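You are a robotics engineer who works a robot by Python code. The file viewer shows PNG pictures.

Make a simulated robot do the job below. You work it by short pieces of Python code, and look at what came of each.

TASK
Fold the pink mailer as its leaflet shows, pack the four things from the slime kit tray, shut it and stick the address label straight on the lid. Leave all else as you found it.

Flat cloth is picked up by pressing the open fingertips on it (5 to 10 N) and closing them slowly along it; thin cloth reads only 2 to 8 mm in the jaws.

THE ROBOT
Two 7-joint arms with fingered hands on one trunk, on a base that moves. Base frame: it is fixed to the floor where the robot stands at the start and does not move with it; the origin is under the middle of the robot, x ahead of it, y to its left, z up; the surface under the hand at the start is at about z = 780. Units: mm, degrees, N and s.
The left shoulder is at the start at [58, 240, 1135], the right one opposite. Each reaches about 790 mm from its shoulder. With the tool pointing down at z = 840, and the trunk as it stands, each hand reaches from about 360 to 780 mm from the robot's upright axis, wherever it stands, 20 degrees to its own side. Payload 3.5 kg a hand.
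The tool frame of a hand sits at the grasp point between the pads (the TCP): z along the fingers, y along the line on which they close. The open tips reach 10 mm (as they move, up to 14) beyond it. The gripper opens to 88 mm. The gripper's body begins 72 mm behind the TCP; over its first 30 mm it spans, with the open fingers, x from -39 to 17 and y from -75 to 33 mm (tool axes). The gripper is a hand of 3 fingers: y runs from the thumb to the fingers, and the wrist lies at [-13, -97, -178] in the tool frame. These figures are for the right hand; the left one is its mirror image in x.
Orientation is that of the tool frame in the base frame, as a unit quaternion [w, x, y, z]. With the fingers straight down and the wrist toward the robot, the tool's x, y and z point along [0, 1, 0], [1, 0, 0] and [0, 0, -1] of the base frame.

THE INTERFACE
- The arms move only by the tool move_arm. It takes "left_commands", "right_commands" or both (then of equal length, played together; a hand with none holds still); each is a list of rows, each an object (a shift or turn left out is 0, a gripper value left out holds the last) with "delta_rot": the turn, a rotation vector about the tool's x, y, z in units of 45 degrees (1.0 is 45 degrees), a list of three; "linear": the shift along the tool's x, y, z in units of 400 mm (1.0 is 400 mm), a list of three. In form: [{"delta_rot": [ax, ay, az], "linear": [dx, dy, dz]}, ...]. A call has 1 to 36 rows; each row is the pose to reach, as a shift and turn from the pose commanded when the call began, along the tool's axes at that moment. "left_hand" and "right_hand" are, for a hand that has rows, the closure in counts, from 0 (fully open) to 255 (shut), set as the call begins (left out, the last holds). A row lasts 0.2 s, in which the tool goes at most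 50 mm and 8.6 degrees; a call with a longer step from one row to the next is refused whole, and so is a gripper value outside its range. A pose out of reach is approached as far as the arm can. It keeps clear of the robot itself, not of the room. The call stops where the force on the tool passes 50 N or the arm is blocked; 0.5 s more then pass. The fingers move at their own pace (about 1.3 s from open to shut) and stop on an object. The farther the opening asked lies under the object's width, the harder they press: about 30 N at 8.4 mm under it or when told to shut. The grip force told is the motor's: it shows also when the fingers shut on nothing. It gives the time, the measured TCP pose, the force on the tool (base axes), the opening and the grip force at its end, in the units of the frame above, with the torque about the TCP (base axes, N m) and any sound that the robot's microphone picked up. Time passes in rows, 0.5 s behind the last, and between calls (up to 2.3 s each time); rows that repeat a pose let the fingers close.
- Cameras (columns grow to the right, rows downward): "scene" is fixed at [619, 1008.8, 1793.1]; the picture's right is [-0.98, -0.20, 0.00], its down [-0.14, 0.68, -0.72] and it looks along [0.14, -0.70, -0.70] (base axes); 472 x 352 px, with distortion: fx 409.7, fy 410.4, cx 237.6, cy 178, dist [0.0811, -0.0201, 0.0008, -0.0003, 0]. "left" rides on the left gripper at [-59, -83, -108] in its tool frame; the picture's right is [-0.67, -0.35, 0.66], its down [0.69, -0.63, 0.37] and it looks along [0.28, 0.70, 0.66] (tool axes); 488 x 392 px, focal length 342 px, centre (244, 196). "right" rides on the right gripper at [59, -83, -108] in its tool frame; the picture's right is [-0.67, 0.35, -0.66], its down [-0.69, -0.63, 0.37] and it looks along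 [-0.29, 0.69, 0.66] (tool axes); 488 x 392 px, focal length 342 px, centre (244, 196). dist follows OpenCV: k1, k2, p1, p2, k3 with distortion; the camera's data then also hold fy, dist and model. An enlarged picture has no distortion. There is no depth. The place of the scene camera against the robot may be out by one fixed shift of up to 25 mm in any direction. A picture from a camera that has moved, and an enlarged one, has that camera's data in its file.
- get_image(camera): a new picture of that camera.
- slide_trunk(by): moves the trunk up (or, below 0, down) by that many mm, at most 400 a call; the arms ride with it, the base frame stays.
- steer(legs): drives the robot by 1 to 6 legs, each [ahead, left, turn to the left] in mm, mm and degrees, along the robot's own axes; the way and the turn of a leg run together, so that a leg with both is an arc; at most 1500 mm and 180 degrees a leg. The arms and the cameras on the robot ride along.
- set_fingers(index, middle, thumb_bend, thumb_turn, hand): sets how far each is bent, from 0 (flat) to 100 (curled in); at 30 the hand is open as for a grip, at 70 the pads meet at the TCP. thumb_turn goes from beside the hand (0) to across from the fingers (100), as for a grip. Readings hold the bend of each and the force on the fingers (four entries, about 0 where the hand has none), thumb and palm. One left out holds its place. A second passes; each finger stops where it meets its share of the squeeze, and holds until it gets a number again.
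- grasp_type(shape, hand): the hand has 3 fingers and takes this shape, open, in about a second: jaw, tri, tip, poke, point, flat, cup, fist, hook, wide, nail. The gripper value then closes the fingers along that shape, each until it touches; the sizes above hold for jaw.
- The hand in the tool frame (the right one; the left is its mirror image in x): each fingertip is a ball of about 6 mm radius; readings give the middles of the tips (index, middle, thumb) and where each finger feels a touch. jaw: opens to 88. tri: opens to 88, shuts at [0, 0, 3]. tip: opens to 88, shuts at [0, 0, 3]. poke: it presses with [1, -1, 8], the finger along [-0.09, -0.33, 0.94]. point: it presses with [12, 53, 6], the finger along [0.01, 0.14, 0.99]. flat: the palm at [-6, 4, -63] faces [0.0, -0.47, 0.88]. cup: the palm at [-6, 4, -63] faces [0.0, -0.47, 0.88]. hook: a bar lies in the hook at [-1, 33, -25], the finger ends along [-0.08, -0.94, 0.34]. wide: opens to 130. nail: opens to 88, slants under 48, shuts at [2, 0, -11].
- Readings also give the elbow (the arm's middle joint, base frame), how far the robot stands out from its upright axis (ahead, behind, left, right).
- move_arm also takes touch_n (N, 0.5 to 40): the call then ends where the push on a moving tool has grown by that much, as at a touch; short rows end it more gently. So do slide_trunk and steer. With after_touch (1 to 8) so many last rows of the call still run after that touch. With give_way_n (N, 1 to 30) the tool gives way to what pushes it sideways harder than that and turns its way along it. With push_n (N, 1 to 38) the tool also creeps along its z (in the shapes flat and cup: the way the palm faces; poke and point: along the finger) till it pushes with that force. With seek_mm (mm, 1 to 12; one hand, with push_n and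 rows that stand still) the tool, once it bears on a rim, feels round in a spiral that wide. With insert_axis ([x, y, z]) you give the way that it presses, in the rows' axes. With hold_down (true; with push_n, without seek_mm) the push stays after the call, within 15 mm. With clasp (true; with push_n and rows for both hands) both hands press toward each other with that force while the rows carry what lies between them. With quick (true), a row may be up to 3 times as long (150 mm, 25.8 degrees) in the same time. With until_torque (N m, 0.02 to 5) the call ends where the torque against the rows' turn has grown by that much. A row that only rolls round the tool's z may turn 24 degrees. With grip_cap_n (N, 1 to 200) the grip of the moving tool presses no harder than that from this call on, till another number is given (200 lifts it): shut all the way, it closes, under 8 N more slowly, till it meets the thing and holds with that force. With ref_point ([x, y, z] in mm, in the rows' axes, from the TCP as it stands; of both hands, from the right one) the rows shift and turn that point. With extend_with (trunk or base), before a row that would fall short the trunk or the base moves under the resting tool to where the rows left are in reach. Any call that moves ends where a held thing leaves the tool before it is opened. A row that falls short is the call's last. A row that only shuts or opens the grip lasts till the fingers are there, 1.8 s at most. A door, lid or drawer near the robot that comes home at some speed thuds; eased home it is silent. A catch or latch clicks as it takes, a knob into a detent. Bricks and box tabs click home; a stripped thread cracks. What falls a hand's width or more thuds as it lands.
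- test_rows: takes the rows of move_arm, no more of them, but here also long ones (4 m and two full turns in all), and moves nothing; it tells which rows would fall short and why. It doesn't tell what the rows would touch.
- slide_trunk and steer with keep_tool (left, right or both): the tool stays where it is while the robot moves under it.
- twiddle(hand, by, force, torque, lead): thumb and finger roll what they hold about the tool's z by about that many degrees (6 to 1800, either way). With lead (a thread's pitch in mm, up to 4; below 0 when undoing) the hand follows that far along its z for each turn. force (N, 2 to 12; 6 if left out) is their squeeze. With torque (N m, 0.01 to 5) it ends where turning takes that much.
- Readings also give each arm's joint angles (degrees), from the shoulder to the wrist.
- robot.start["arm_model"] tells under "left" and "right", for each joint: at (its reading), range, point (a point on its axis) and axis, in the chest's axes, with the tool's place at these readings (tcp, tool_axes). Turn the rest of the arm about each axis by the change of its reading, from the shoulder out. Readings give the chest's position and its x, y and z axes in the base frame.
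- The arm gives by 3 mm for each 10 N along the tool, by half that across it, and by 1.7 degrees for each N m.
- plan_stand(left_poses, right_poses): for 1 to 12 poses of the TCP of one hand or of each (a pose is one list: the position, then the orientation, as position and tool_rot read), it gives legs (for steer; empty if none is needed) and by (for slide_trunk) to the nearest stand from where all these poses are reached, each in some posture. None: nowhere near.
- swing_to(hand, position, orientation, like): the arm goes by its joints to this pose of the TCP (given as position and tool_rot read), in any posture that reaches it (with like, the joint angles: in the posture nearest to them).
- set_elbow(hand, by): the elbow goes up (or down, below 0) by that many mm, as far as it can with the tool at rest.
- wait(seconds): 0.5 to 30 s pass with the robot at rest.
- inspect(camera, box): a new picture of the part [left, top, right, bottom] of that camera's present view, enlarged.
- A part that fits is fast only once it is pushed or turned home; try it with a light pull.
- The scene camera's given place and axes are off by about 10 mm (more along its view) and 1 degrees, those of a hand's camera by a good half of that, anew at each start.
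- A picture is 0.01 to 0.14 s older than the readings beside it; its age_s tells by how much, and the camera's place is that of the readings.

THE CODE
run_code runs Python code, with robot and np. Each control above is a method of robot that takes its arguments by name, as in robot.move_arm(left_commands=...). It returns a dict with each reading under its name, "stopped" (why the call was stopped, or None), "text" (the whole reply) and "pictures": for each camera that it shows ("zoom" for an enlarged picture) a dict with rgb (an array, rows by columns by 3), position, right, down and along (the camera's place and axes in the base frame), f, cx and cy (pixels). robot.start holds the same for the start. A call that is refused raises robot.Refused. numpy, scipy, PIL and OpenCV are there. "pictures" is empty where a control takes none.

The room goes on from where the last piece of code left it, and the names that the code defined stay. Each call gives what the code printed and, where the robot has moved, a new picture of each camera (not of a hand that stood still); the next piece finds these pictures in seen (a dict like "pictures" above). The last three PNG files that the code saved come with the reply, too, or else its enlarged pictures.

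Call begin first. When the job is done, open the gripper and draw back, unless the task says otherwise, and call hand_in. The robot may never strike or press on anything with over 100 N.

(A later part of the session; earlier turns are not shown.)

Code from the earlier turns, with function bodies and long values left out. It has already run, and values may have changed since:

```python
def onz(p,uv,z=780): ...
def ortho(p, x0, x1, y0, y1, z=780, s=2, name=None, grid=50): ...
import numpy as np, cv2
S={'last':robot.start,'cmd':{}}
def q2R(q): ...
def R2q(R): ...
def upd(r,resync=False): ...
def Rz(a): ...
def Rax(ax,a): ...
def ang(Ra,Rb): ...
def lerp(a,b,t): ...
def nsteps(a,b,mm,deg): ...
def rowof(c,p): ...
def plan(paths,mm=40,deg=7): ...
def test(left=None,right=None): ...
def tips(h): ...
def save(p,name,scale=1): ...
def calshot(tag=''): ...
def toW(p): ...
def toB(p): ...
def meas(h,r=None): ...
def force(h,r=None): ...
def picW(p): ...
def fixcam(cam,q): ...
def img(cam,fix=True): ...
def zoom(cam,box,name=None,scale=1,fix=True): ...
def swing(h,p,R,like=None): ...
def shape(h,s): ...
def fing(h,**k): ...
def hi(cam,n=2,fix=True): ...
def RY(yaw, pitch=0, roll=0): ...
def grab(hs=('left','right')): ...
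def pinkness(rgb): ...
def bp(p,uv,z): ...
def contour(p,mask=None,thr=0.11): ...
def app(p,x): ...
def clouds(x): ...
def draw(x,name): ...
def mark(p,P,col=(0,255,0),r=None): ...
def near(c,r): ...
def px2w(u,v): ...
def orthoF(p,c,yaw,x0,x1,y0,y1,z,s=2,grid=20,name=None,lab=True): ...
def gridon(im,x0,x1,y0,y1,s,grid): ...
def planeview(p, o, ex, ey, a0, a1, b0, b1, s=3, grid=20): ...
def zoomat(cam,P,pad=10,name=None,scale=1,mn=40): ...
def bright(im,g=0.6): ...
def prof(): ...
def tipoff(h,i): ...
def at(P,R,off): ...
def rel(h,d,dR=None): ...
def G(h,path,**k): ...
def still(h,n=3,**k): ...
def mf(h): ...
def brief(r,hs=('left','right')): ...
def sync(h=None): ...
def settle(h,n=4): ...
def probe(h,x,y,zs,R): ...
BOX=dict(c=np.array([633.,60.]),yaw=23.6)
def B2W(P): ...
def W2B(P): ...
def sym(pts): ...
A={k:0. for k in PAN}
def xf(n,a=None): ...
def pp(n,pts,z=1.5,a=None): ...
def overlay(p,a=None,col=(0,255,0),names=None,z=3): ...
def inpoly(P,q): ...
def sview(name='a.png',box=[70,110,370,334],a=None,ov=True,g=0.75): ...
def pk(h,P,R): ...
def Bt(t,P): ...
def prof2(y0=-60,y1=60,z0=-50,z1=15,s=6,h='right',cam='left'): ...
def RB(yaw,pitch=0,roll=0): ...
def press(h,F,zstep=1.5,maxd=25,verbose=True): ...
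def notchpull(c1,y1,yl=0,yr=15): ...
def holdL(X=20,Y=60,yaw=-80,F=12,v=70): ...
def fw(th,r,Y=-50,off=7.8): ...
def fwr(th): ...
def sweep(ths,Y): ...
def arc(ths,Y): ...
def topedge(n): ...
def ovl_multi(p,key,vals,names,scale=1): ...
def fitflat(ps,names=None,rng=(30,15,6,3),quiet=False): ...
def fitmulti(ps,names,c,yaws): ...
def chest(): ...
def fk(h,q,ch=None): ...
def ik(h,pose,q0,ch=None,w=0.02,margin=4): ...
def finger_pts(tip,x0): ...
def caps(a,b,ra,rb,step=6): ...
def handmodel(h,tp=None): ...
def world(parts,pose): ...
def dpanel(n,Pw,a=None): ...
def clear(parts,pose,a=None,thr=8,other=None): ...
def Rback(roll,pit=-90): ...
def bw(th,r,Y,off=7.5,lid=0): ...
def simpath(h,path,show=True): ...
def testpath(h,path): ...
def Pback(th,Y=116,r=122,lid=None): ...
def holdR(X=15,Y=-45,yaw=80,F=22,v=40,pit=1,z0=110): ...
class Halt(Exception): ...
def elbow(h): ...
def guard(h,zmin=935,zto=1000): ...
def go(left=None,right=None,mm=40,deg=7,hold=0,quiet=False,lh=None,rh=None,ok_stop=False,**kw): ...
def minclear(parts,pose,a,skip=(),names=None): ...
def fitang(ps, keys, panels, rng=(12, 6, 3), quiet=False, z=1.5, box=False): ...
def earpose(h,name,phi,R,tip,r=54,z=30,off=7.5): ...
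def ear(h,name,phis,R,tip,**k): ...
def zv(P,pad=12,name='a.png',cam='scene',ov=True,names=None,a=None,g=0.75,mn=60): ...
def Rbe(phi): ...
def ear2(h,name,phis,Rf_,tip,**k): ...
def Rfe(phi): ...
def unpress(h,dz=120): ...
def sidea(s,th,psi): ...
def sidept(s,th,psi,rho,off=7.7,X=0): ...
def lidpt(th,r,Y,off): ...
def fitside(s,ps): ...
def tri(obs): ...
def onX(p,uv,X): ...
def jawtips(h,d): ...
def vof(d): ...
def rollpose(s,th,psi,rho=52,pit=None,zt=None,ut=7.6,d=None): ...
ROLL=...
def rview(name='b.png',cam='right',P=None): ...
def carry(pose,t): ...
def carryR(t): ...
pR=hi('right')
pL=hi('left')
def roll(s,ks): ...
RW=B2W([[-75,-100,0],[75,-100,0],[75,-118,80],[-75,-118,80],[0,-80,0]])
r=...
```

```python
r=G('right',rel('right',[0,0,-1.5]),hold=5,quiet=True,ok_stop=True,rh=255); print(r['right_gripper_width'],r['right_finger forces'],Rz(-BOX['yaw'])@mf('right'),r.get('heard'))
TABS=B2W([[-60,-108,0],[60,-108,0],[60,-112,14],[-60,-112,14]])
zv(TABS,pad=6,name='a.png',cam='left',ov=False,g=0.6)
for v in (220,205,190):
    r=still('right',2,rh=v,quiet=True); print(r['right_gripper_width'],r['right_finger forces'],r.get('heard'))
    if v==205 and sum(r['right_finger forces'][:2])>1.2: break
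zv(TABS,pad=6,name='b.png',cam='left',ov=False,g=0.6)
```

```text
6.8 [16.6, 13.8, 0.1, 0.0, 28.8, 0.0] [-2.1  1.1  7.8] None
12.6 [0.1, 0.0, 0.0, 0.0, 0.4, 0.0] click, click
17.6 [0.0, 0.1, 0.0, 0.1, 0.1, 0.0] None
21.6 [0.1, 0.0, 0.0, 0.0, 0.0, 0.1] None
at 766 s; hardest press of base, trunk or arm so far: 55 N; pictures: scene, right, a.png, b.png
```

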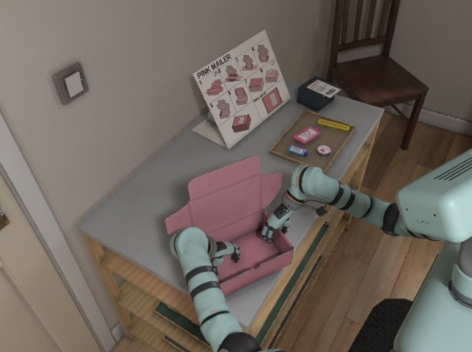

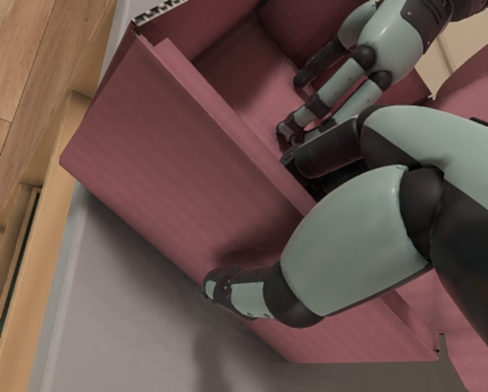

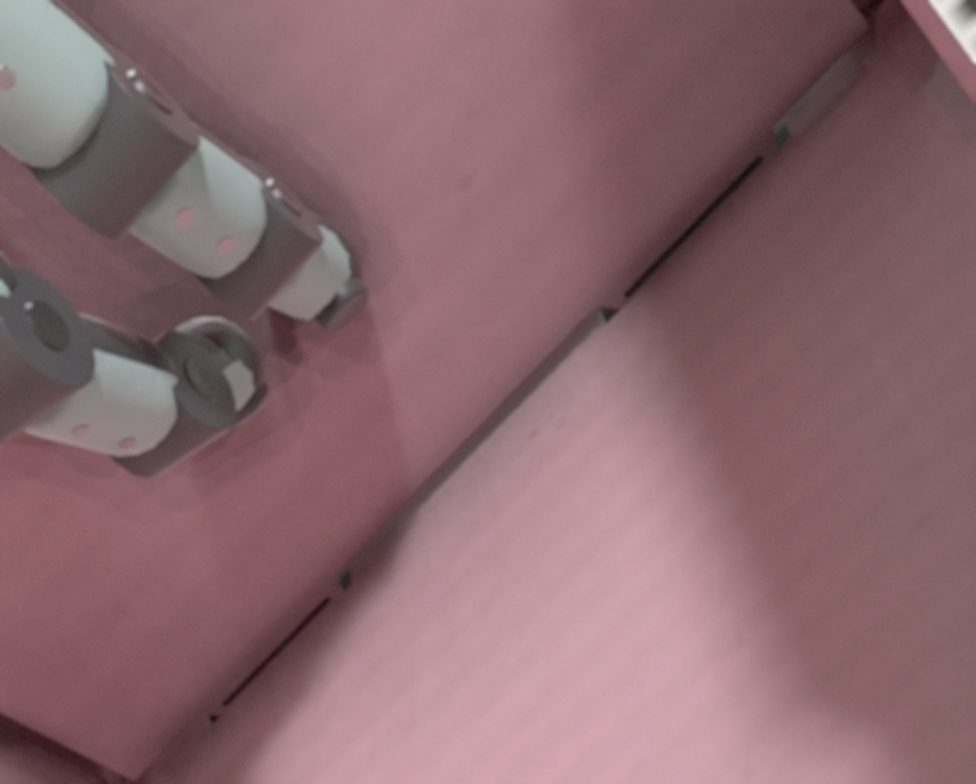

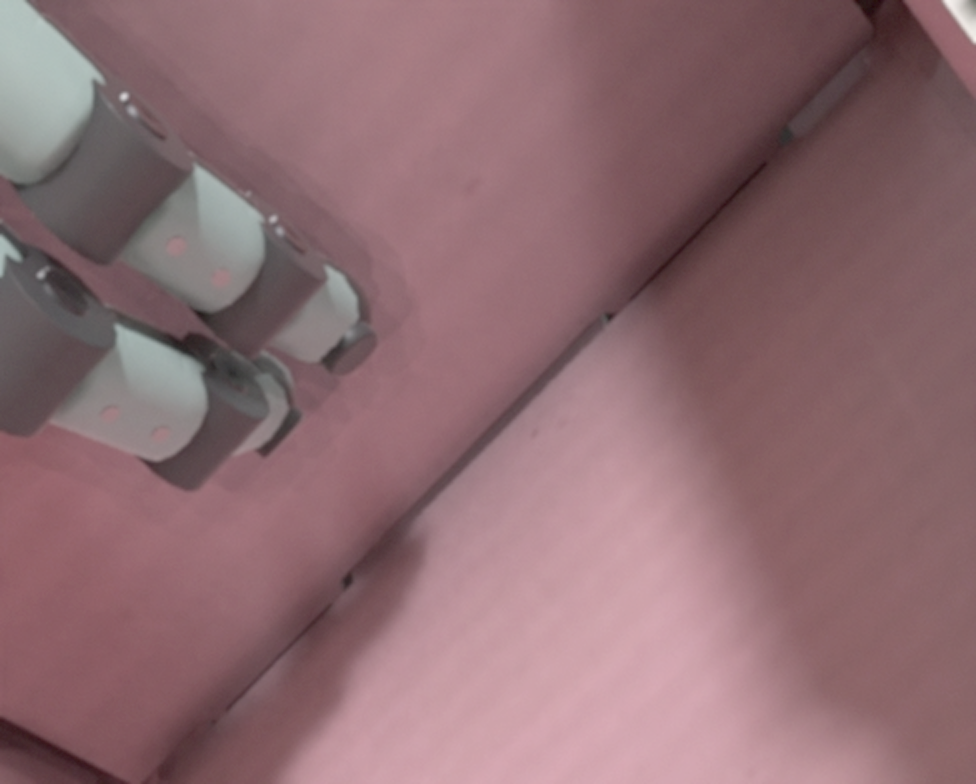

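```python
A.update(dict(sR=90,pR=90,iR=90,front=88.5,back=89.5,lid=-2))
unpress('left',115)
still('left',2,lh=150,quiet=True)
pl=[(B2W([0,115,125]),RB(-90,0)),(B2W([0,115,50]),RB(-90,0))]
G('left',pl,quiet=True,mm=25)
G('right',(B2W([0,-115,50]),RB(90,0)),rh=170,quiet=True,mm=10)
pr=S['cmd']['right']; pl=S['cmd']['left']
c0=BOX['c'].copy();y0=BOX['yaw'];c1=np.array([510,85.]);y1=0
def carry(pose,t,dz=0):
    c=c0+(c1-c0)*t; dR=Rz((y1-y0)*t); return (dR@(pose[0]-np.r_[c0,0])+np.r_[c,dz],dR@pose[1])
ts=np.linspace(0,1,7)[1:]
assert testpath('left',[carry(pl,t) for t in ts]) and testpath('right',[carry(pr,t) for t in ts])
r=upd(robot.set_elbow(hand='right',by=130)); print(elbow('right'))
r=go(left=pl,right=pr,lh=255,rh=255,grip_cap_n=10,hold=8,quiet=True); print(r['left_finger forces'],r['right_finger forces'],r.get('heard'))
for t in ts:
    r=go(left=carry(pl,t,1),right=carry(pr,t,1),mm=10,deg=3,quiet=True); print(elbow('left'),elbow('right'),r.get('heard'))
go(left=carry(pl,1),right=carry(pr,1),quiet=True)
BOX['c']=c1.copy();BOX['yaw']=y1
go(left=S['cmd']['left'],right=S['cmd']['right'],lh=150,rh=150,grip_cap_n=200,hold=3,quiet=True)
go(left=[rel('left',[0,0,70]),rel('left',[-30,100,90])],right=[rel('right',[0,0,70]),rel('right',[-30,-100,90])],quiet=True,mm=25)
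sview('a.png',box=[150,130,350,280])
```

```text
[left off target by 2.5 mm 0.1 deg]
t=767.4
  l p=[515.6 241.7 800.8] e=[0. 0. 0.] F=[ 0.8 -0.4  0.1] w=56.7 ff=[0.0, 0.0, 0.0, 0.0, 0.0, 0.1]
  hardest press of base, trunk or arm so far: 55 N
  stops so far: 3
  stopped in row 2 (left hand): the held thing left the tool; the commanded pose is now the measured one
every row is in reach
every row is in reach
[ 180.3 -188.9 1008.6]
[6.2, 2.1, 0.0, 0.0, 6.7, 0.0] [5.9, 4.0, 0.0, 0.0, 8.4, 0.0] None
[331.8 495.7 986.8] [ 177.8 -192.6 1008.8] None
[333.2 499.8 978.6] [ 183.2 -187.6 1010.5] None
[323.6 502.2 969.3] [ 189.2 -184.5 1009.6] None
[319.7 500.3 961.6] [ 200.4 -177.6 1012.7] None
[318.3 496.9 956.9] [ 209.2 -162.8 1013.3] None
[314.1 494.  950.3] [ 230.  -146.9 1020.9] None
at 792 s; hardest press of base, trunk or arm so far: 55 N; pictures: scene, right, left, a.png
```

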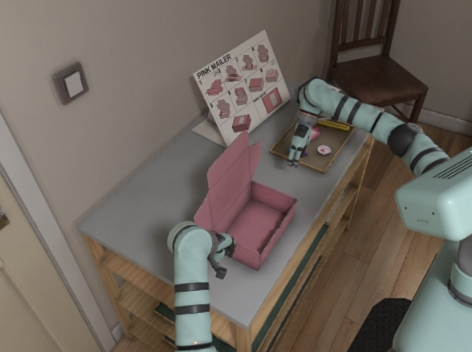

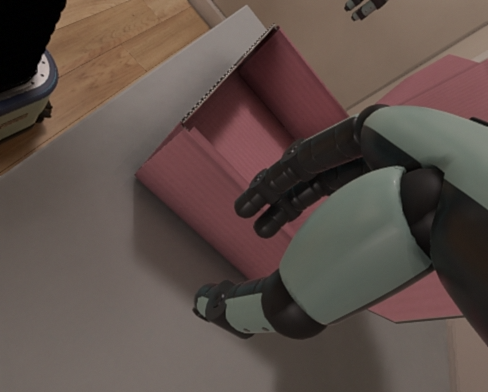

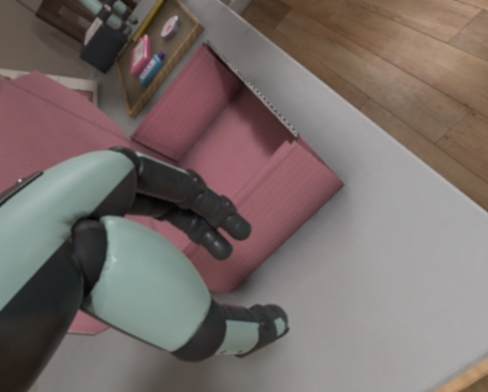

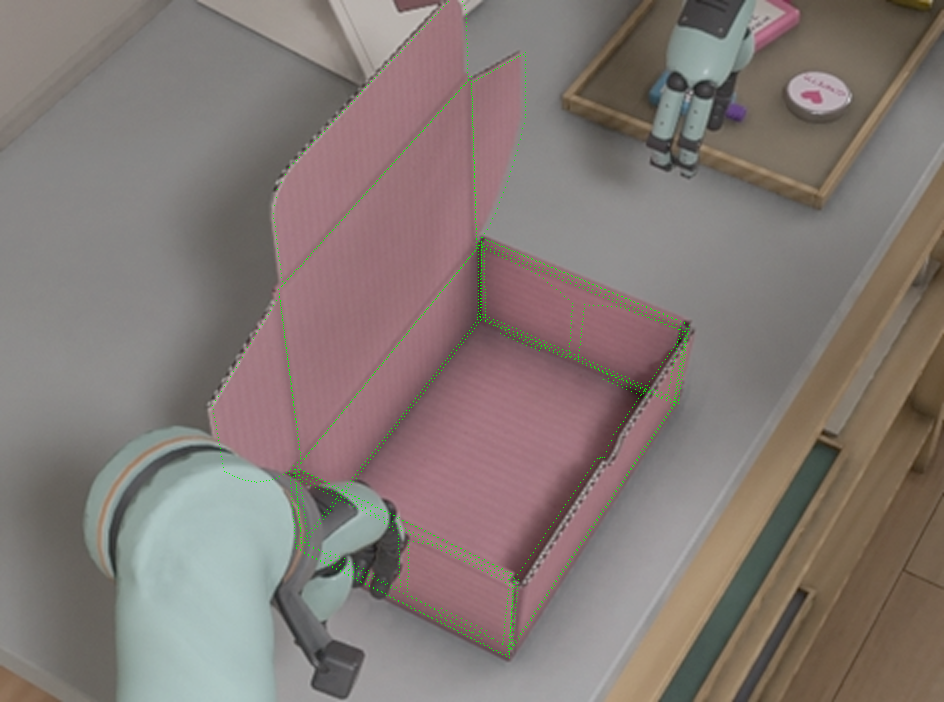

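```python
A['front']=87
r=upd(robot.steer(legs=[[0,0,6.3],[45,-190,0]],keep_tool='both'),True); print(toW(r['robot x, y, heading'][:2]+[0]),r['robot x, y, heading'],elbow('left'),elbow('right'),meas('left')[0],meas('right')[0])
fitang([sview(None,[150,130,350,280])],['lid'],['lid','tuck','dL','dR'],rng=(6,3))
still('right',3,rh=90,quiet=True); HRj=handmodel('right')
path=[(B2W([-20,-50,130]),RB(78,1)),(B2W([-20,-50,16]),RB(78,1))]
for p_ in plan({'right':path},20,10)['right']: 
    c=clear(HRj,p_,thr=4)
    if c: print(c)
assert testpath('right',path)
G('right',path,quiet=True,mm=25,hold=2); press('right',16); print(elbow('right'))
oth=world(HRj,S['cmd']['right'])
G('left',(B2W([0,300,170]),RB(-85,30)),quiet=True)
shape('left','point'); still('left',4,quiet=True); HLp=handmodel('left'); ITL=tipoff('left',0); print(ITL)
def lean(phi): return np.interp(phi,[-30,0,20,45,70,90,130],[0,0,10,9,4,0,-4])
def dustpose(h,phi,R,tip,r=50,xf_=212,off=7.5,ln=None):
    s='L' if h=='left' else 'R'; a=dict(A);a['d'+s]=phi;a['lid']=A['lid']+(lean(phi) if ln is None else ln)
    return at(pp('d'+s,[(xf_,(107+r)*(1 if s=='L' else -1))],1.5-off,a)[0],R,tip),a
def RdL(phi): return RB(-100+max(0,phi)*0.15,42)
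for phi in [-16,0,20,45,70,90,110,130]:
    p_,a=dustpose('left',phi,RdL(phi),ITL); a['dL']=max(0,phi)
    print(phi,[c for c in clear(HLp,p_,a,thr=6,other=oth) if not c.startswith('indextip/dL')],[c for c in clear(HRj,S['cmd']['right'],a,thr=10) if 'lid' in c or 'dR' in c or 'tuck' in c or 'dL' in c])
path=[at(B2W([105,235,140]),RdL(0),ITL),dustpose('left',-18,RdL(0),ITL)[0]]
testpath('left',path+[dustpose('left',f,RdL(f),ITL)[0] for f in (0,45,90,130)])
```

```text
[-18.8  89.5   0. ] [237.9, 433.5, -19.9] [261.3 534.2 979.6] [ 254.2 -381.7 1062.2] [478.2 306.6 920.3] [ 480.6 -122.   923.7]
angles {'lid': np.float64(-1.8)}  122 1.21
['indextip/base 4', 'thumbtip/base 3']
every row is in reach
press right [-19.8 -49.4   6.2] [-0.9  0.6 16.8] [2.8, 0.7, 0.0, 0.1, 13.3, 0.0]
[ 302.6 -289.7  975.4]
[-12.   53.3  -0.2]
-16 [] []
0 ['index/dL 0'] []
20 ['index/dL 3'] []
45 ['index/dL 4'] []
70 ['index/dL 3'] []
90 ['index/dL 3'] []
110 ['index/dL 3'] []
130 ['index/dL 3'] []
left hand would fall short: row 2, 3, 4 (row 2: the arm is stretched; short by 58.0 mm and 8.0 degrees; another posture of the arm reaches the last pose; with extend_with the robot looks for a place from which the rows are in reach)
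at 812 s; hardest press of base, trunk or arm so far: 55 N; pictures: scene, right, left, 1003_zoom.png
```

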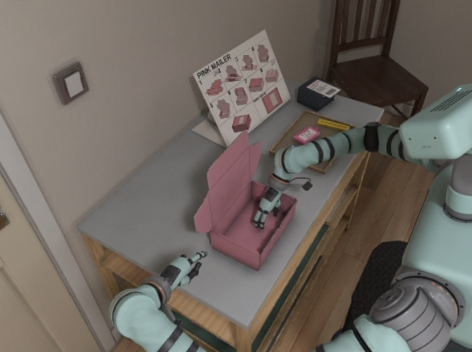

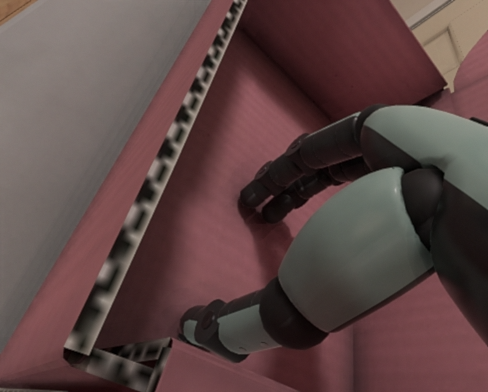

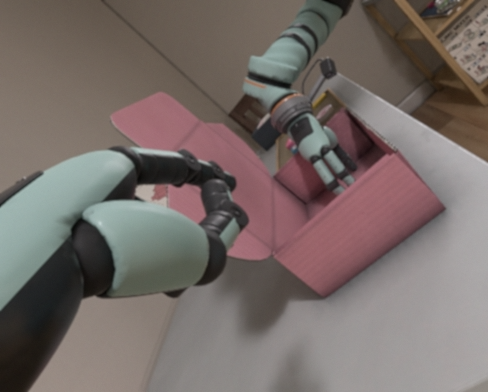

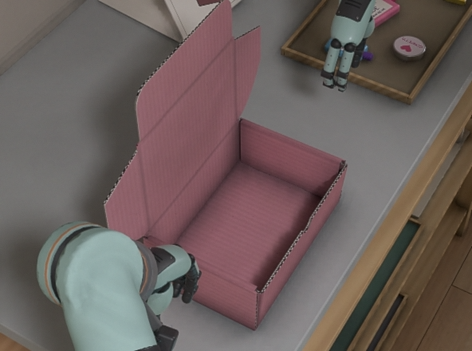

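```python
G('right',rel('right',[0,0,16]),quiet=True,mm=8,ok_stop=True)
G('left',rel('left',[40,0,0]),quiet=True)
r=upd(robot.steer(legs=[[62,0,0]],keep_tool='both'),True); print(toW(r['robot x, y, heading'][:2]+[0]),elbow('left'),elbow('right'),W2B(meas('right')[0]))
G('right',(B2W([-20,-50,16]),RB(78,1)),quiet=True,hold=2); press('right',16)
def RdL(phi): return RB(-96+max(0,phi)*0.12,42)
path=[at(B2W([103,225,140]),RdL(0),ITL),dustpose('left',-18,RdL(0),ITL)[0]]
assert testpath('left',path+[dustpose('left',f,RdL(f),ITL)[0] for f in (0,45,90,130)])
G('left',path,quiet=True,mm=25); print(elbow('left'))
def dust(h,phis,Rf_,tip,**k):
    r=G(h,[dustpose(h,f,Rf_(f),tip,**k)[0] for f in phis],hold=1,mm=9,quiet=True); print(phis[-1],r[h+'_finger forces'],mf(h),elbow(h),r.get('heard')); return r
dust('left',[-5,5,15,25],RdL,ITL); dust('left',[35,45],RdL,ITL)
sview('a.png',box=[150,130,350,280],a=dustpose('left',45,RdL(45),ITL)[1])
```

```text
[right off target by 4.1 mm 0.3 deg]
t=813.3
  r p=[491.   35.6 798.2] e=[0. 0. 0.] F=[-0.1  1.4  1.1] w=56.2 ff=[0.1, 0.0, 0.0, 0.1, 0.1, 0.1]
  hardest press of base, trunk or arm so far: 55 N
  stops so far: 3
  stopped in row 2 (right hand): the held thing left the tool; the commanded pose is now the measured one
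[42.2 95.9  0. ] [277.3 554.9 958.2] [ 344.2 -320.2  975. ] [-20.7 -49.   18.6]
press right [-18.8 -50.7   4.5] [ 0.9  0.2 18.4] [0.0, 7.3, 0.0, 0.1, 10.8, 0.1]
every row is in reach
[372.2 432.6 943.8]
25 [2.7, 0.0, 0.0, 0.1, 0.0, 0.1] [3.6 1.4 1.5] [320.3 458.4 898.5] None
  [elbow left raised 898 -> 948]
45 [2.9, 0.1, 0.0, 0.0, 0.0, 0.0] [ 1.8  2.3 -0.1] [296.4 518.3 926.5] None
at 831 s; hardest press of base, trunk or arm so far: 55 N; pictures: scene, right, left, a.png
```

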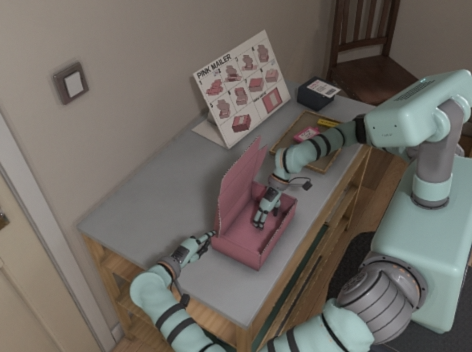

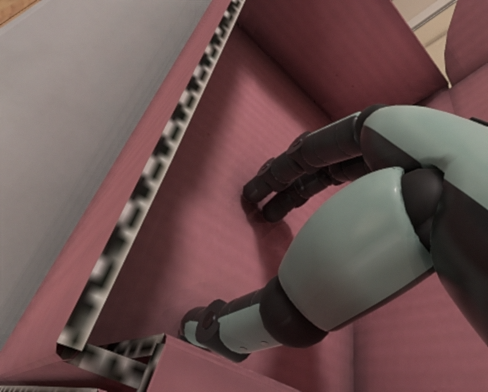

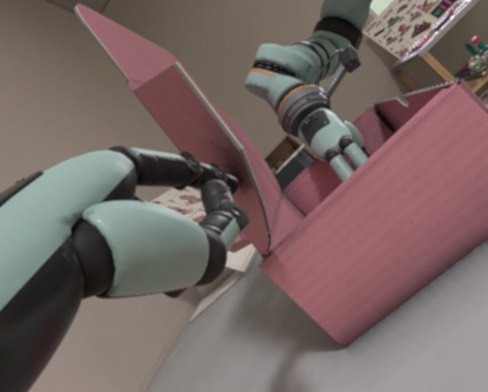

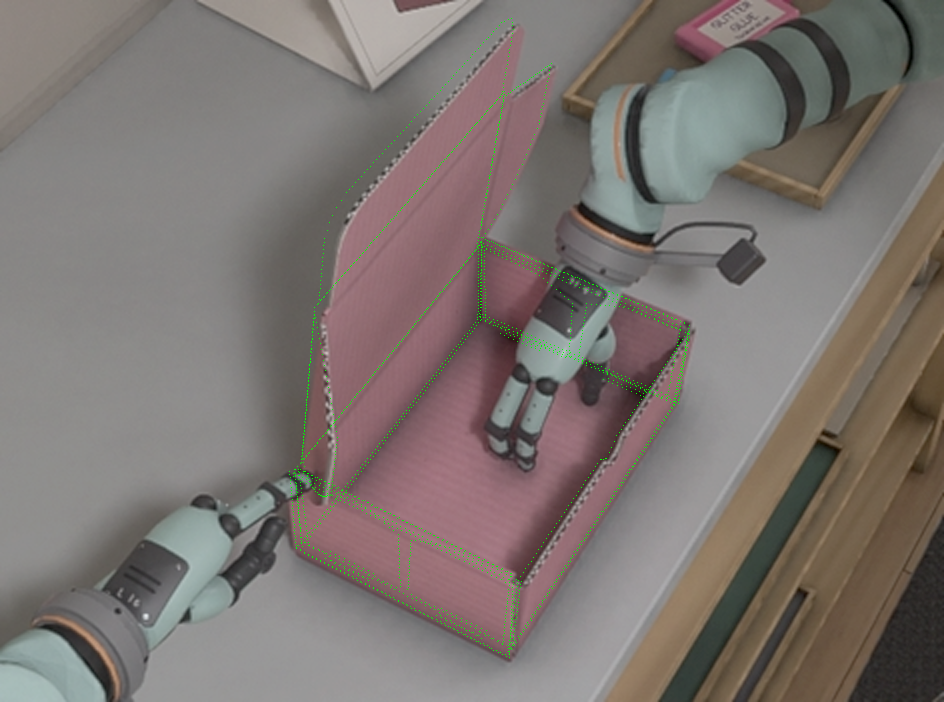

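```python
dust('left',[55,65,75,85,95],RdL,ITL); dust('left',[105,113,120,126],RdL,ITL)
sview('b.png',box=[150,130,350,280],a=dustpose('left',126,RdL(126),ITL)[1])
dust('left',[115,100,90,80,68],RdL,ITL,ln=0)
A['dL']=88
DB=B2W([[90,120,80],[0,60,80],[90,120,230],[0,60,230]])
p1=zv(DB,name=None)[0]
fitang([sview(None,[150,130,350,280])],['lid'],['lid','tuck','dR'],rng=(8,4,3))
q=dict(p1); q['rgb']=cv2.resize(p1['rgb'],None,fx=2,fy=2,interpolation=cv2.INTER_CUBIC)
for k in('f','cx','cy'): q[k]*=2
save(ovl_multi(q,'dL',[80,86,92],['dL']),'a.png',1.3)
```

```text
95 [2.5, 0.0, 0.1, 0.1, 0.1, 0.1] [ 0.   2.2 -0.3] [272.4 523.1 909.3] None
126 [2.3, 0.1, 0.0, 0.0, 0.1, 0.0] [-1.2  1.7 -0.5] [275.9 514.8 903.8] None
68 [0.1, 0.0, 0.0, 0.0, 0.0, 0.0] [ 0.4 -0.7  0.1] [281.3 520.1 916.6] None
angles {'lid': np.float64(0.7)}  98 0.7
at 836 s; hardest press of base, trunk or arm so far: 55 N; pictures: scene, left, b.png, a.png
```

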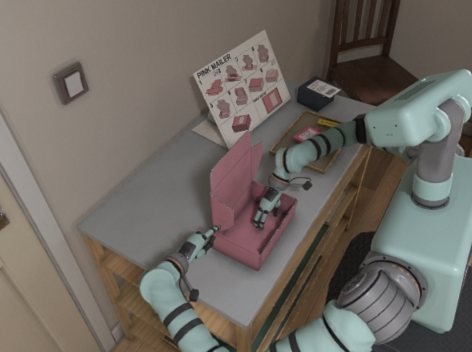

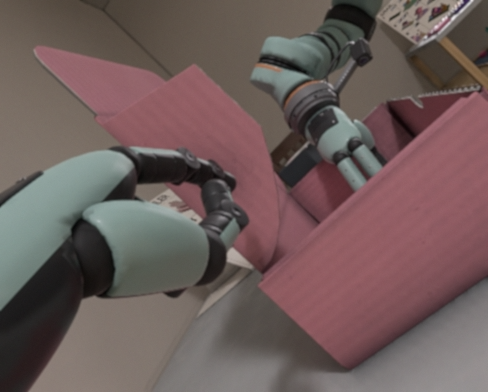

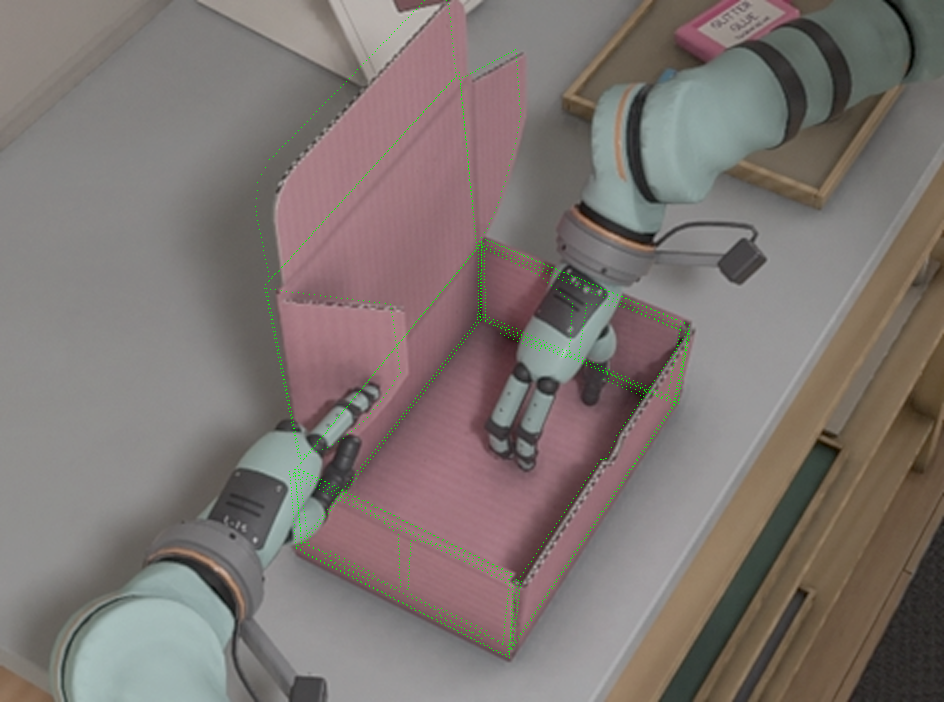

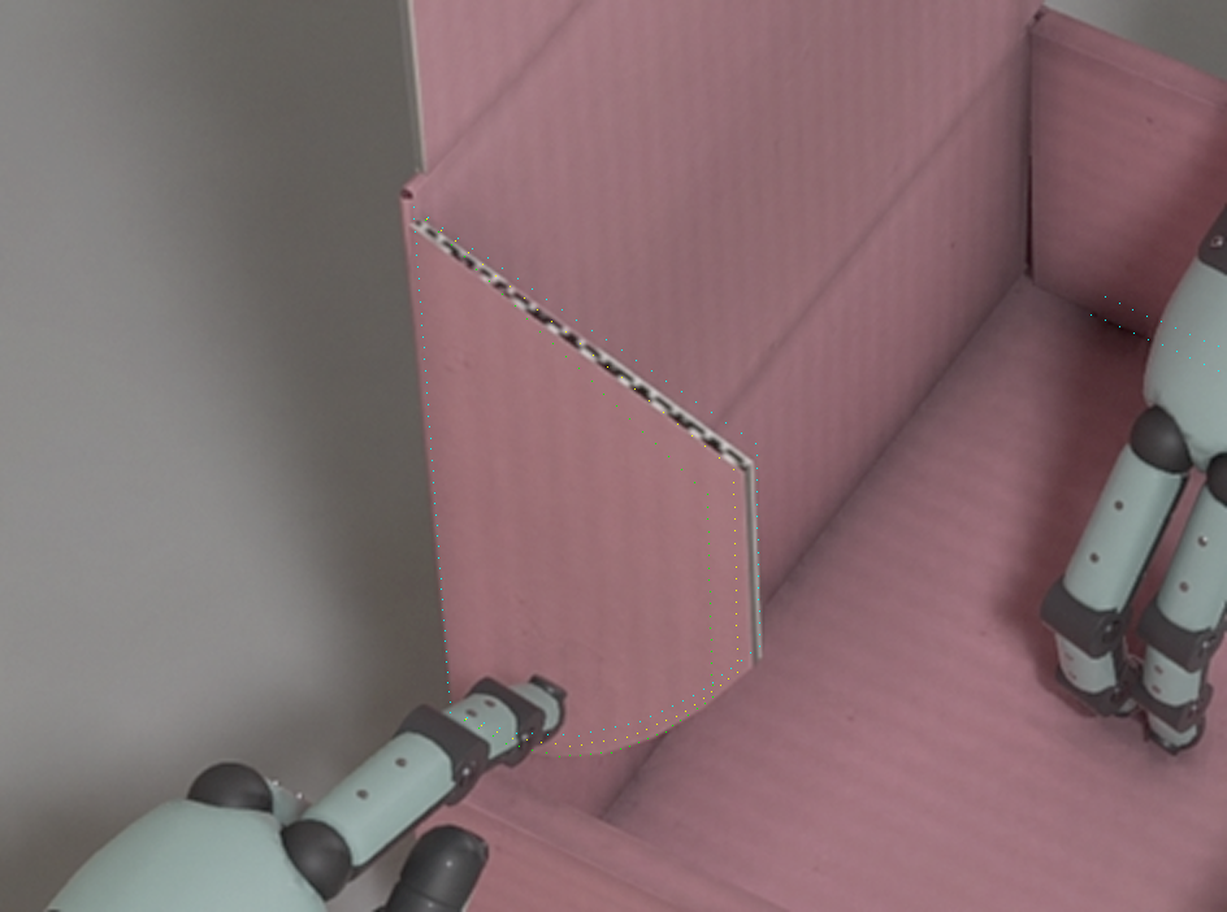

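```python
A['lid']=0.5
dust('left',[80,95,110,120,127,132],RdL,ITL,ln=0)
dust('left',[120,105,90,80,68],RdL,ITL,ln=0)
def showdust(s,vals,name='a.png',cam='scene'):
    sy=1 if s=='L' else -1
    p1=zv(B2W([[90,120*sy,80],[0,60*sy,80],[90,120*sy,230],[0,60*sy,230]]),name=None,cam=cam)[0]
    q=dict(p1); q['rgb']=cv2.resize(p1['rgb'],None,fx=2,fy=2,interpolation=cv2.INTER_CUBIC)
    for k in('f','cx','cy'): q[k]*=2
    save(ovl_multi(q,'d'+s,vals,['d'+s]),name,1.1)
showdust('L',[86,92,98])
A['dL']=92
G('left',rel('left',[-40,70,20]),quiet=True)
unpress('right',130)
G('right',(B2W([-10,-270,170]),RB(85,25)),quiet=True)
G('left',(B2W([-30,200,170]),RB(-72,5)),quiet=True)
shape('left','jaw'); still('left',4,lh=90,quiet=True); HLj=handmodel('left')
for X,Y,yaw in [(-25,40,-68),(-30,35,-60),(-25,30,-50),(-15,30,-20)]:
    print(X,Y,yaw,set(sum([clear(HLj,(B2W([X,Y,z]),RB(yaw,1)),thr=10) for z in (12,)],[])),set(sum([clear(HLj,(B2W([X,Y,z]),RB(yaw,1)),thr=6) for z in (50,90,130)],[])))
```

```text
132 [2.4, 0.1, 0.1, 0.0, 0.1, 0.1] [-0.6  3.   0. ] [271.1 512.9 898. ] None
68 [0.1, 0.1, 0.0, 0.0, 0.0, 0.0] [-0.1  0.3 -0.4] [284.7 521.8 915. ] None
-25 40 -68 {'index/base 8', 'middle/base 8', 'indextip/base 0', 'indextip/TABLE 3', 'middletip/TABLE 3', 'thumb/TABLE 10', 'thumb/base 7', 'middletip/base 0', 'thumbtip/TABLE 2', 'thumbtip/base -1'} set()
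-30 35 -60 {'index/base 8', 'middle/base 8', 'indextip/base 0', 'indextip/TABLE 3', 'middletip/TABLE 3', 'thumb/TABLE 10', 'thumb/base 7', 'middletip/base 0', 'thumbtip/TABLE 2', 'thumbtip/base -1'} set()
-25 30 -50 {'index/base 8', 'middle/base 8', 'indextip/base 0', 'indextip/TABLE 3', 'middletip/TABLE 3', 'thumb/TABLE 10', 'thumb/base 7', 'middletip/base 0', 'thumbtip/TABLE 2', 'thumbtip/base -1'} set()
-15 30 -20 {'index/base 8', 'middle/base 8', 'indextip/base 0', 'indextip/TABLE 3', 'middletip/TABLE 3', 'thumb/TABLE 10', 'thumb/base 7', 'middletip/base 0', 'thumbtip/TABLE 2', 'thumbtip/base -1'} set()
at 854 s; hardest press of base, trunk or arm so far: 55 N; pictures: scene, right, left, a.png
```

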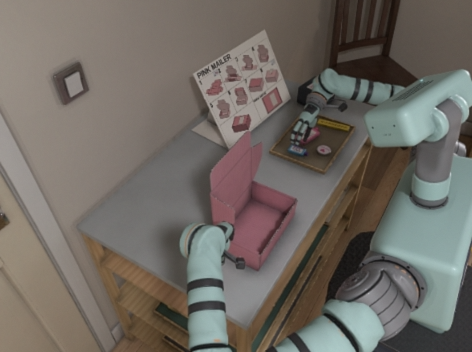

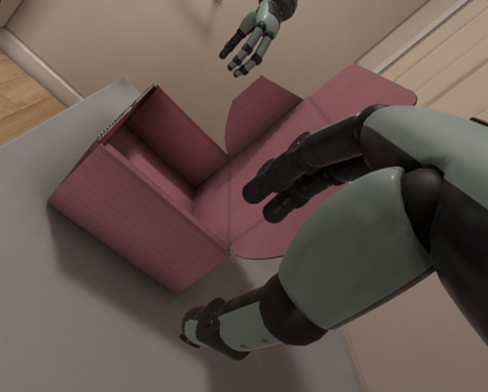

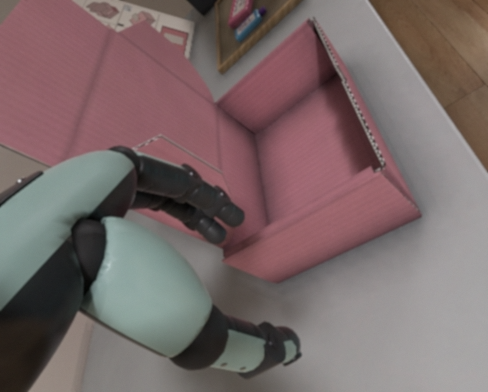

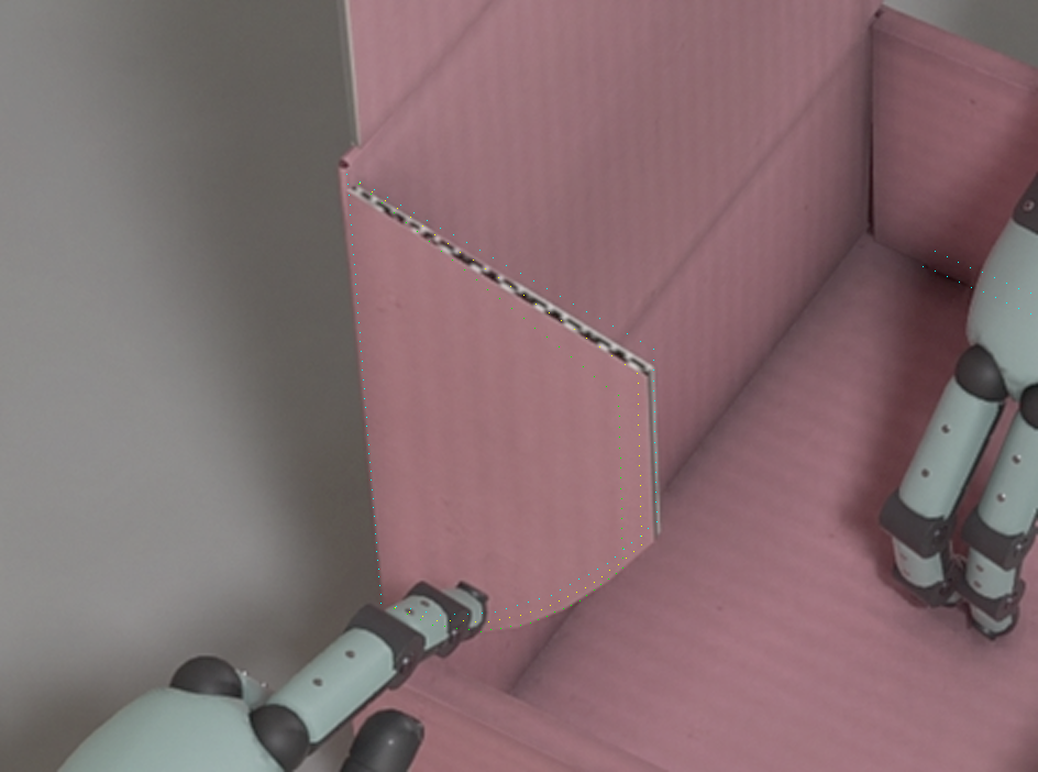

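```python
A['dL']=93
hp=(B2W([-25,30,12]),RB(-55,1)); a=dict(A);a['lid']=14; print([c for c in clear(HLj,hp,a,thr=15) if 'base' not in c and 'TABLE' not in c])
path=[(B2W([-30,60,150]),RB(-55,1)),(B2W([-25,30,120]),RB(-55,1)),(B2W([-25,30,16]),RB(-55,1))]
for p_ in plan({'left':path},20,10)['left']: 
    c=clear(HLj,p_,thr=4)
    if c: print(c)
assert testpath('left',path)
G('left',path,quiet=True,mm=25,hold=2); press('left',16); print(elbow('left'))
oth=world(HLj,S['cmd']['left'])
shape('right','point'); still('right',4,quiet=True); HRp=handmodel('right'); ITR=tipoff('right',0); print(ITR)
def RdR(phi): return RB(96-max(0,phi)*0.12,38)
for phi in [-16,0,20,45,70,90,110,132]:
    p_,a=dustpose('right',phi,RdR(phi),ITR); a['dR']=max(0,phi)
    print(phi,[c for c in clear(HRp,p_,a,thr=6,other=oth) if not c.startswith('indextip/dR')])
path=[at(B2W([103,-225,140]),RdR(0),ITR),dustpose('right',-18,RdR(0),ITR)[0]]
assert testpath('right',path+[dustpose('right',f,RdR(f),ITR)[0] for f in (0,45,90,130)])
G('right',path,quiet=True,mm=25); print(elbow('right'))
dust('right',[-5,5,15,25],RdR,ITR); dust('right',[35,45],RdR,ITR)
sview('a.png',box=[150,120,350,270],a=dustpose('right',45,RdR(45),ITR)[1])
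```

```text
['wrist/dL 8']
['thumbtip/base 3']
every row is in reach
press left [-24.9  29.9   6.4] [ 0.4 -0.5 16.3] [0.0, 4.8, 0.0, 0.1, 11.2, 0.0]
[347.2 475.5 942.2]
[11.5 52.8  0.8]
-16 []
0 ['index/dR 0']
20 ['index/dR 3']
45 ['index/dR 3']
70 ['index/dR 3']
90 ['index/dR 3']
110 ['index/dR 3']
132 ['index/dR 3']
every row is in reach
[ 369.6 -261.9  949.1]
25 [2.6, 0.1, 0.0, 0.1, 0.0, 0.0] [ 3.1 -0.6 -0.5] [ 314.4 -285.9  906. ] None
  [elbow right raised 906 -> 967]
45 [2.1, 0.0, 0.1, 0.1, 0.1, 0.0] [ 2.1 -1.3 -0.8] [ 293.3 -348.5  940.7] None
at 873 s; hardest press of base, trunk or arm so far: 55 N; pictures: scene, right, left, a.png
```

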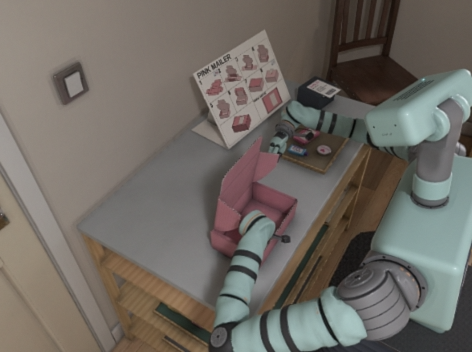

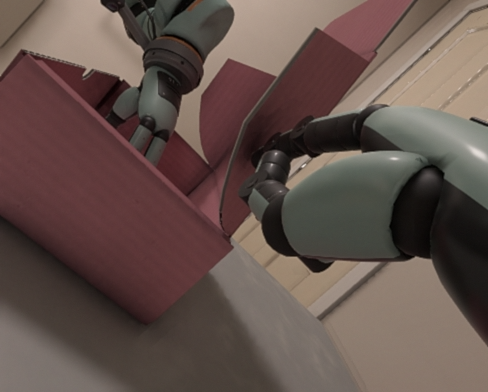

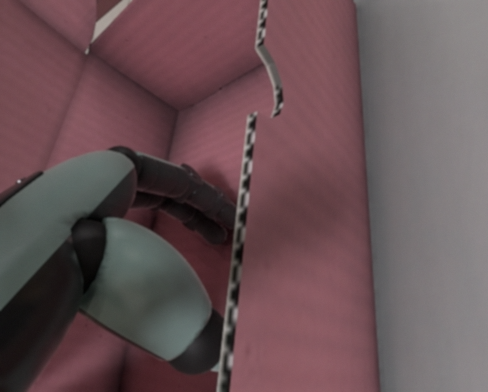

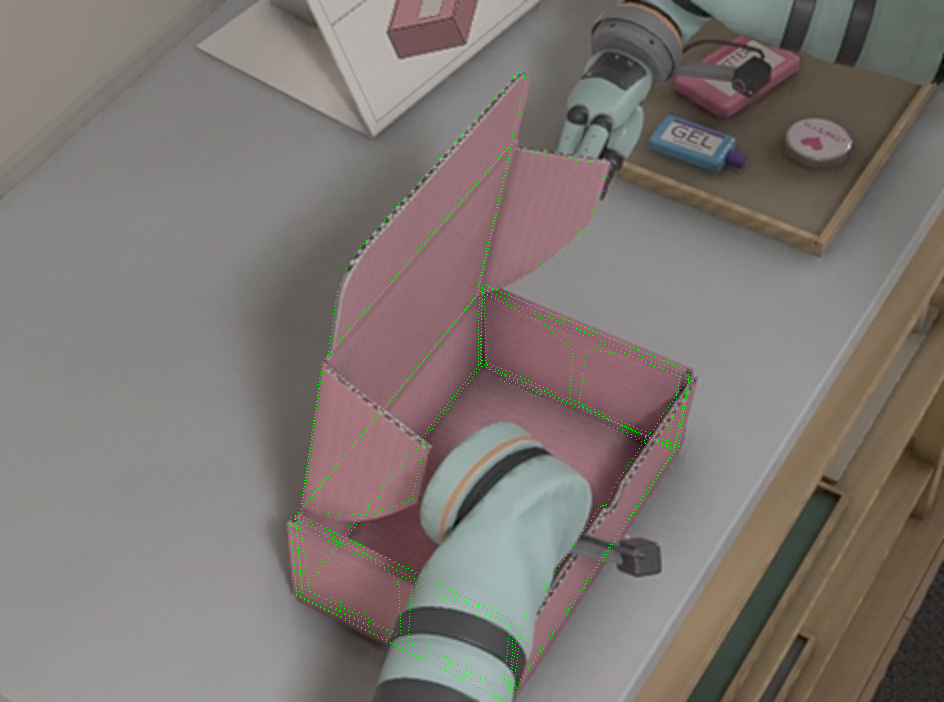

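```python
dust('right',[55,65,75,85,95],RdR,ITR); dust('right',[105,113,120,126,131],RdR,ITR,ln=0)
dust('right',[120,105,90,80,68],RdR,ITR,ln=0)
A['dR']=92
fitang([sview(None,[150,120,350,270])],['lid'],['lid','tuck'],rng=(8,4,3))
showdust('R',[86,92,98])
```

```text
95 [1.9, 0.0, 0.1, 0.0, 0.0, 0.1] [ 0.3 -1.5 -0.8] [ 270.7 -358.1  932.7] None
  [elbow right raised 933 -> 997]
131 [2.6, 0.0, 0.0, 0.0, 0.0, 0.0] [-1.2 -3.2 -0.3] [ 280.6 -370.1  963.5] None
68 [0.1, 0.1, 0.1, 0.0, 0.0, 0.0] [-0.4 -0.4  0. ] [ 286.6 -353.4  944.1] None
angles {'lid': np.float64(1.0)}  63 0.24
at 879 s; hardest press of base, trunk or arm so far: 55 N; pictures: scene, right, a.png
```

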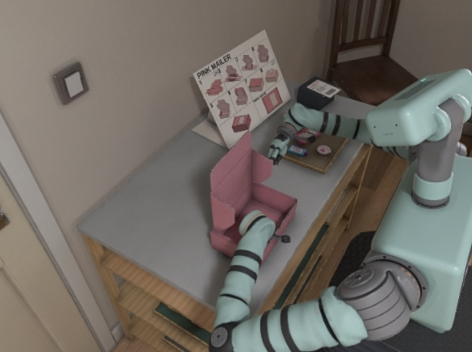

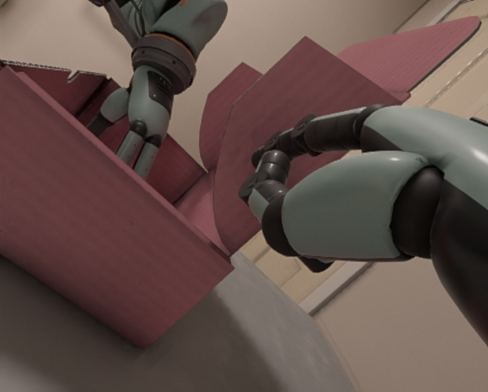

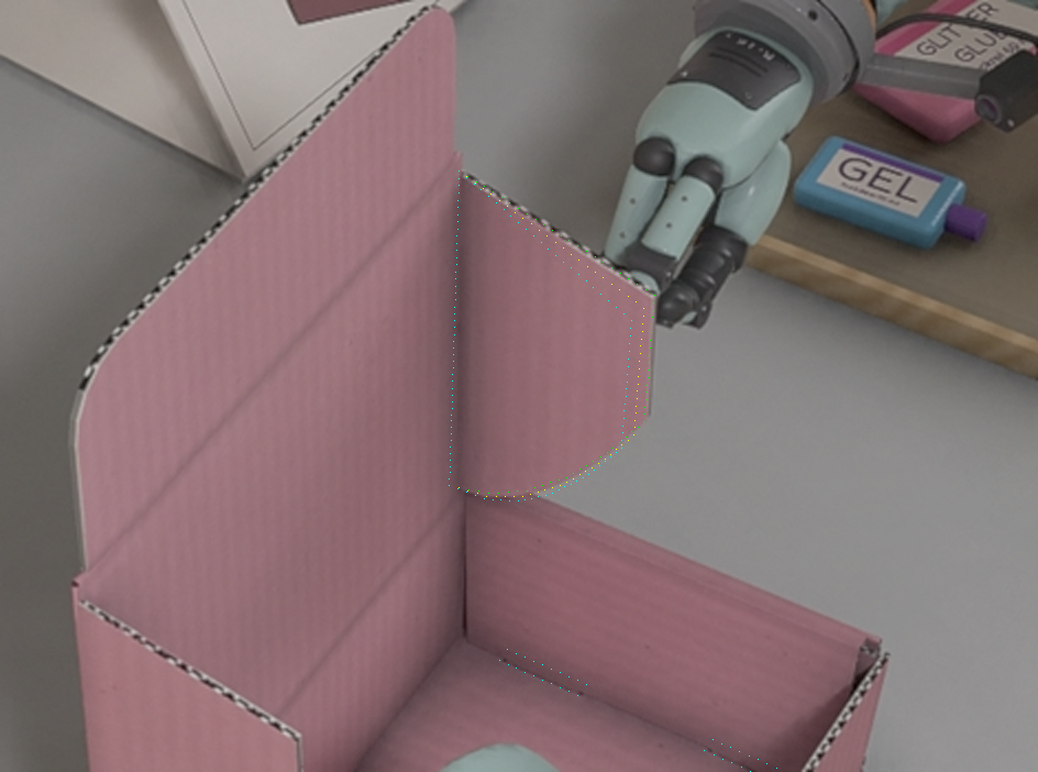

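```python
dust('right',[80,95,110,120,128,135],RdR,ITR,ln=0)
dust('right',[120,105,90,80,68],RdR,ITR,ln=0)
A['dR']=93
G('right',rel('right',[-30,-70,30]),quiet=True)
unpress('left',130)
G('left',(B2W([-60,230,190]),RB(-50,15)),quiet=True)
go(right=([440,-130,1010],RY(25,10)),quiet=True)
shape('right','jaw')
r=upd(robot.steer(legs=[[-70,-60,0]]),True); print(toW(r['robot x, y, heading'][:2]+[0]))
go(left=([400,230,960],RY(-15,20)),right=([400,-60,960],RY(15,20)),quiet=True,hold=1)
pR=hi('right');pL=hi('left')
q=dict(pR);q['rgb']=bright(pR['rgb'],0.7); save(overlay(q,z=1.5),'a.png',1.3)
q=dict(pL);q['rgb']=bright(pL['rgb'],0.7); save(overlay(q,z=1.5),'b.png',1.3)
```

```text
135 [2.2, 0.0, 0.0, 0.1, 0.0, 0.1] [-1.9 -2.5 -0.4] [ 274.2 -346.6  925.4] None
  [elbow right raised 925 -> 1004]
68 [0.1, 0.0, 0.1, 0.0, 0.0, 0.0] [ 0.7  0.1 -0.1] [ 284.3 -373.   969.9] None
[-23.7  32.9   0. ]
  [left off target by 21.3 mm 23.8 deg]
  [right off target by 120.8 mm 11.9 deg]
t=900.9
  l p=[386.8 245.4 966.4] e=[0. 0. 0.] F=[ 0.1 -0.2 -0.5] w=55.0 ff=[0.0, 0.1, 0.0, 0.0, 0.0, 0.0]
  r p=[ 374.3 -170.3 1001.9] e=[0. 0. 0.] F=[-0.1  0.6 -0.8] w=82.8 ff=[0.0, 0.0, 0.0, 0.0, 0.0, 0.0]
  right hand out of reach, approached as far as the arm can: row 2 (row 2: joint 1, 4 at its end (1 is at the shoulder); short by 23.0 mm and 2.0 degrees)
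  hardest press of base, trunk or arm so far: 55 N
  stops so far: 3
Traceback (most recent call last):
  File "code96", line 11, in <module>
    go(left=([400,230,960],RY(-15,20)),right=([400,-60,960],RY(15,20)),quiet=True,hold=1)
    ~~^^^^^^^^^^^^^^^^^^^^^^^^^^^^^^^^^^^^^^^^^^^^^^^^^^^^^^^^^^^^^^^^^^^^^^^^^^^^^^^^^^^
  File "code46", line 40, in go
    print(brief(r,hs)); raise Halt(str(r['stopped']))
                        ^^^^^^^^^^^^^^^^^^^^^^^^^^^^^
Halt: None
at 901 s; hardest press of base, trunk or arm so far: 55 N; pictures: scene, right, left
```

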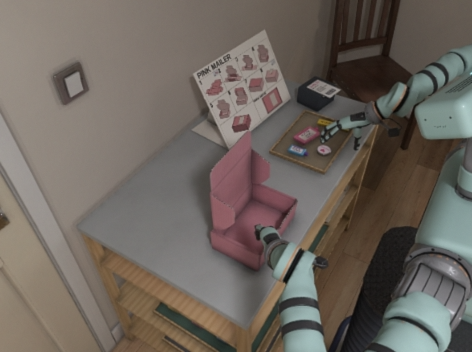

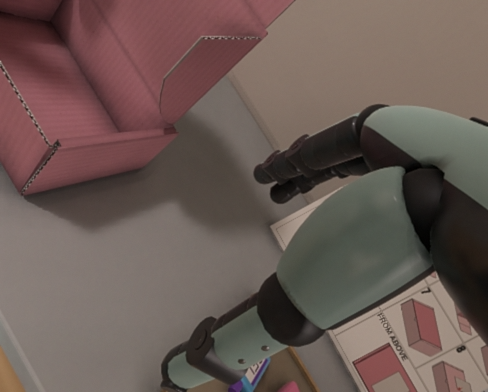

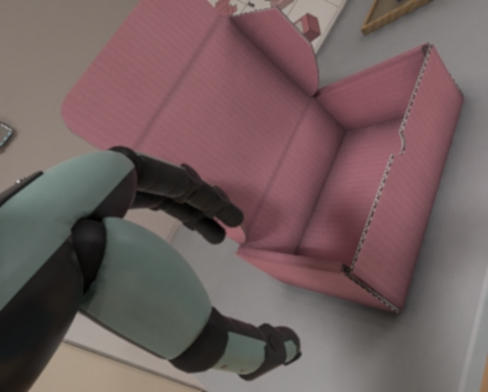

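```python
r=S['last']; print(r['right_joint angles'],elbow('right'),r['left_joint angles'],elbow('left'))
r=upd(robot.set_elbow(hand='right',by=float(1000-elbow('right')[2]))); print(r['right_joint angles'],elbow('right'))
pR=hi('right');pL=hi('left')
q=dict(pR);q['rgb']=bright(pR['rgb'],0.7); save(overlay(q,z=1.5)[:450,:650],'a.png',2)
q=dict(pL);q['rgb']=bright(pL['rgb'],0.7); save(overlay(q,z=1.5),'b.png',1.3)
sview('c.png',box=[180,120,330,280])
```

```text
[-57.1, 115.4, 77.9, 144.0, 78.0, -54.4, 77.5] [ 117.5 -477.9 1212.6] [17.1, 91.0, -1.2, 142.7, 83.0, -49.1, 42.1] [ 102.8  568.4 1099.9]
[-57.1, 115.4, 77.9, 144.0, 78.0, -54.4, 77.5] [ 117.5 -477.9 1212.6]
at 901 s; hardest press of base, trunk or arm so far: 55 N; pictures: scene, a.png, b.png, c.png
```

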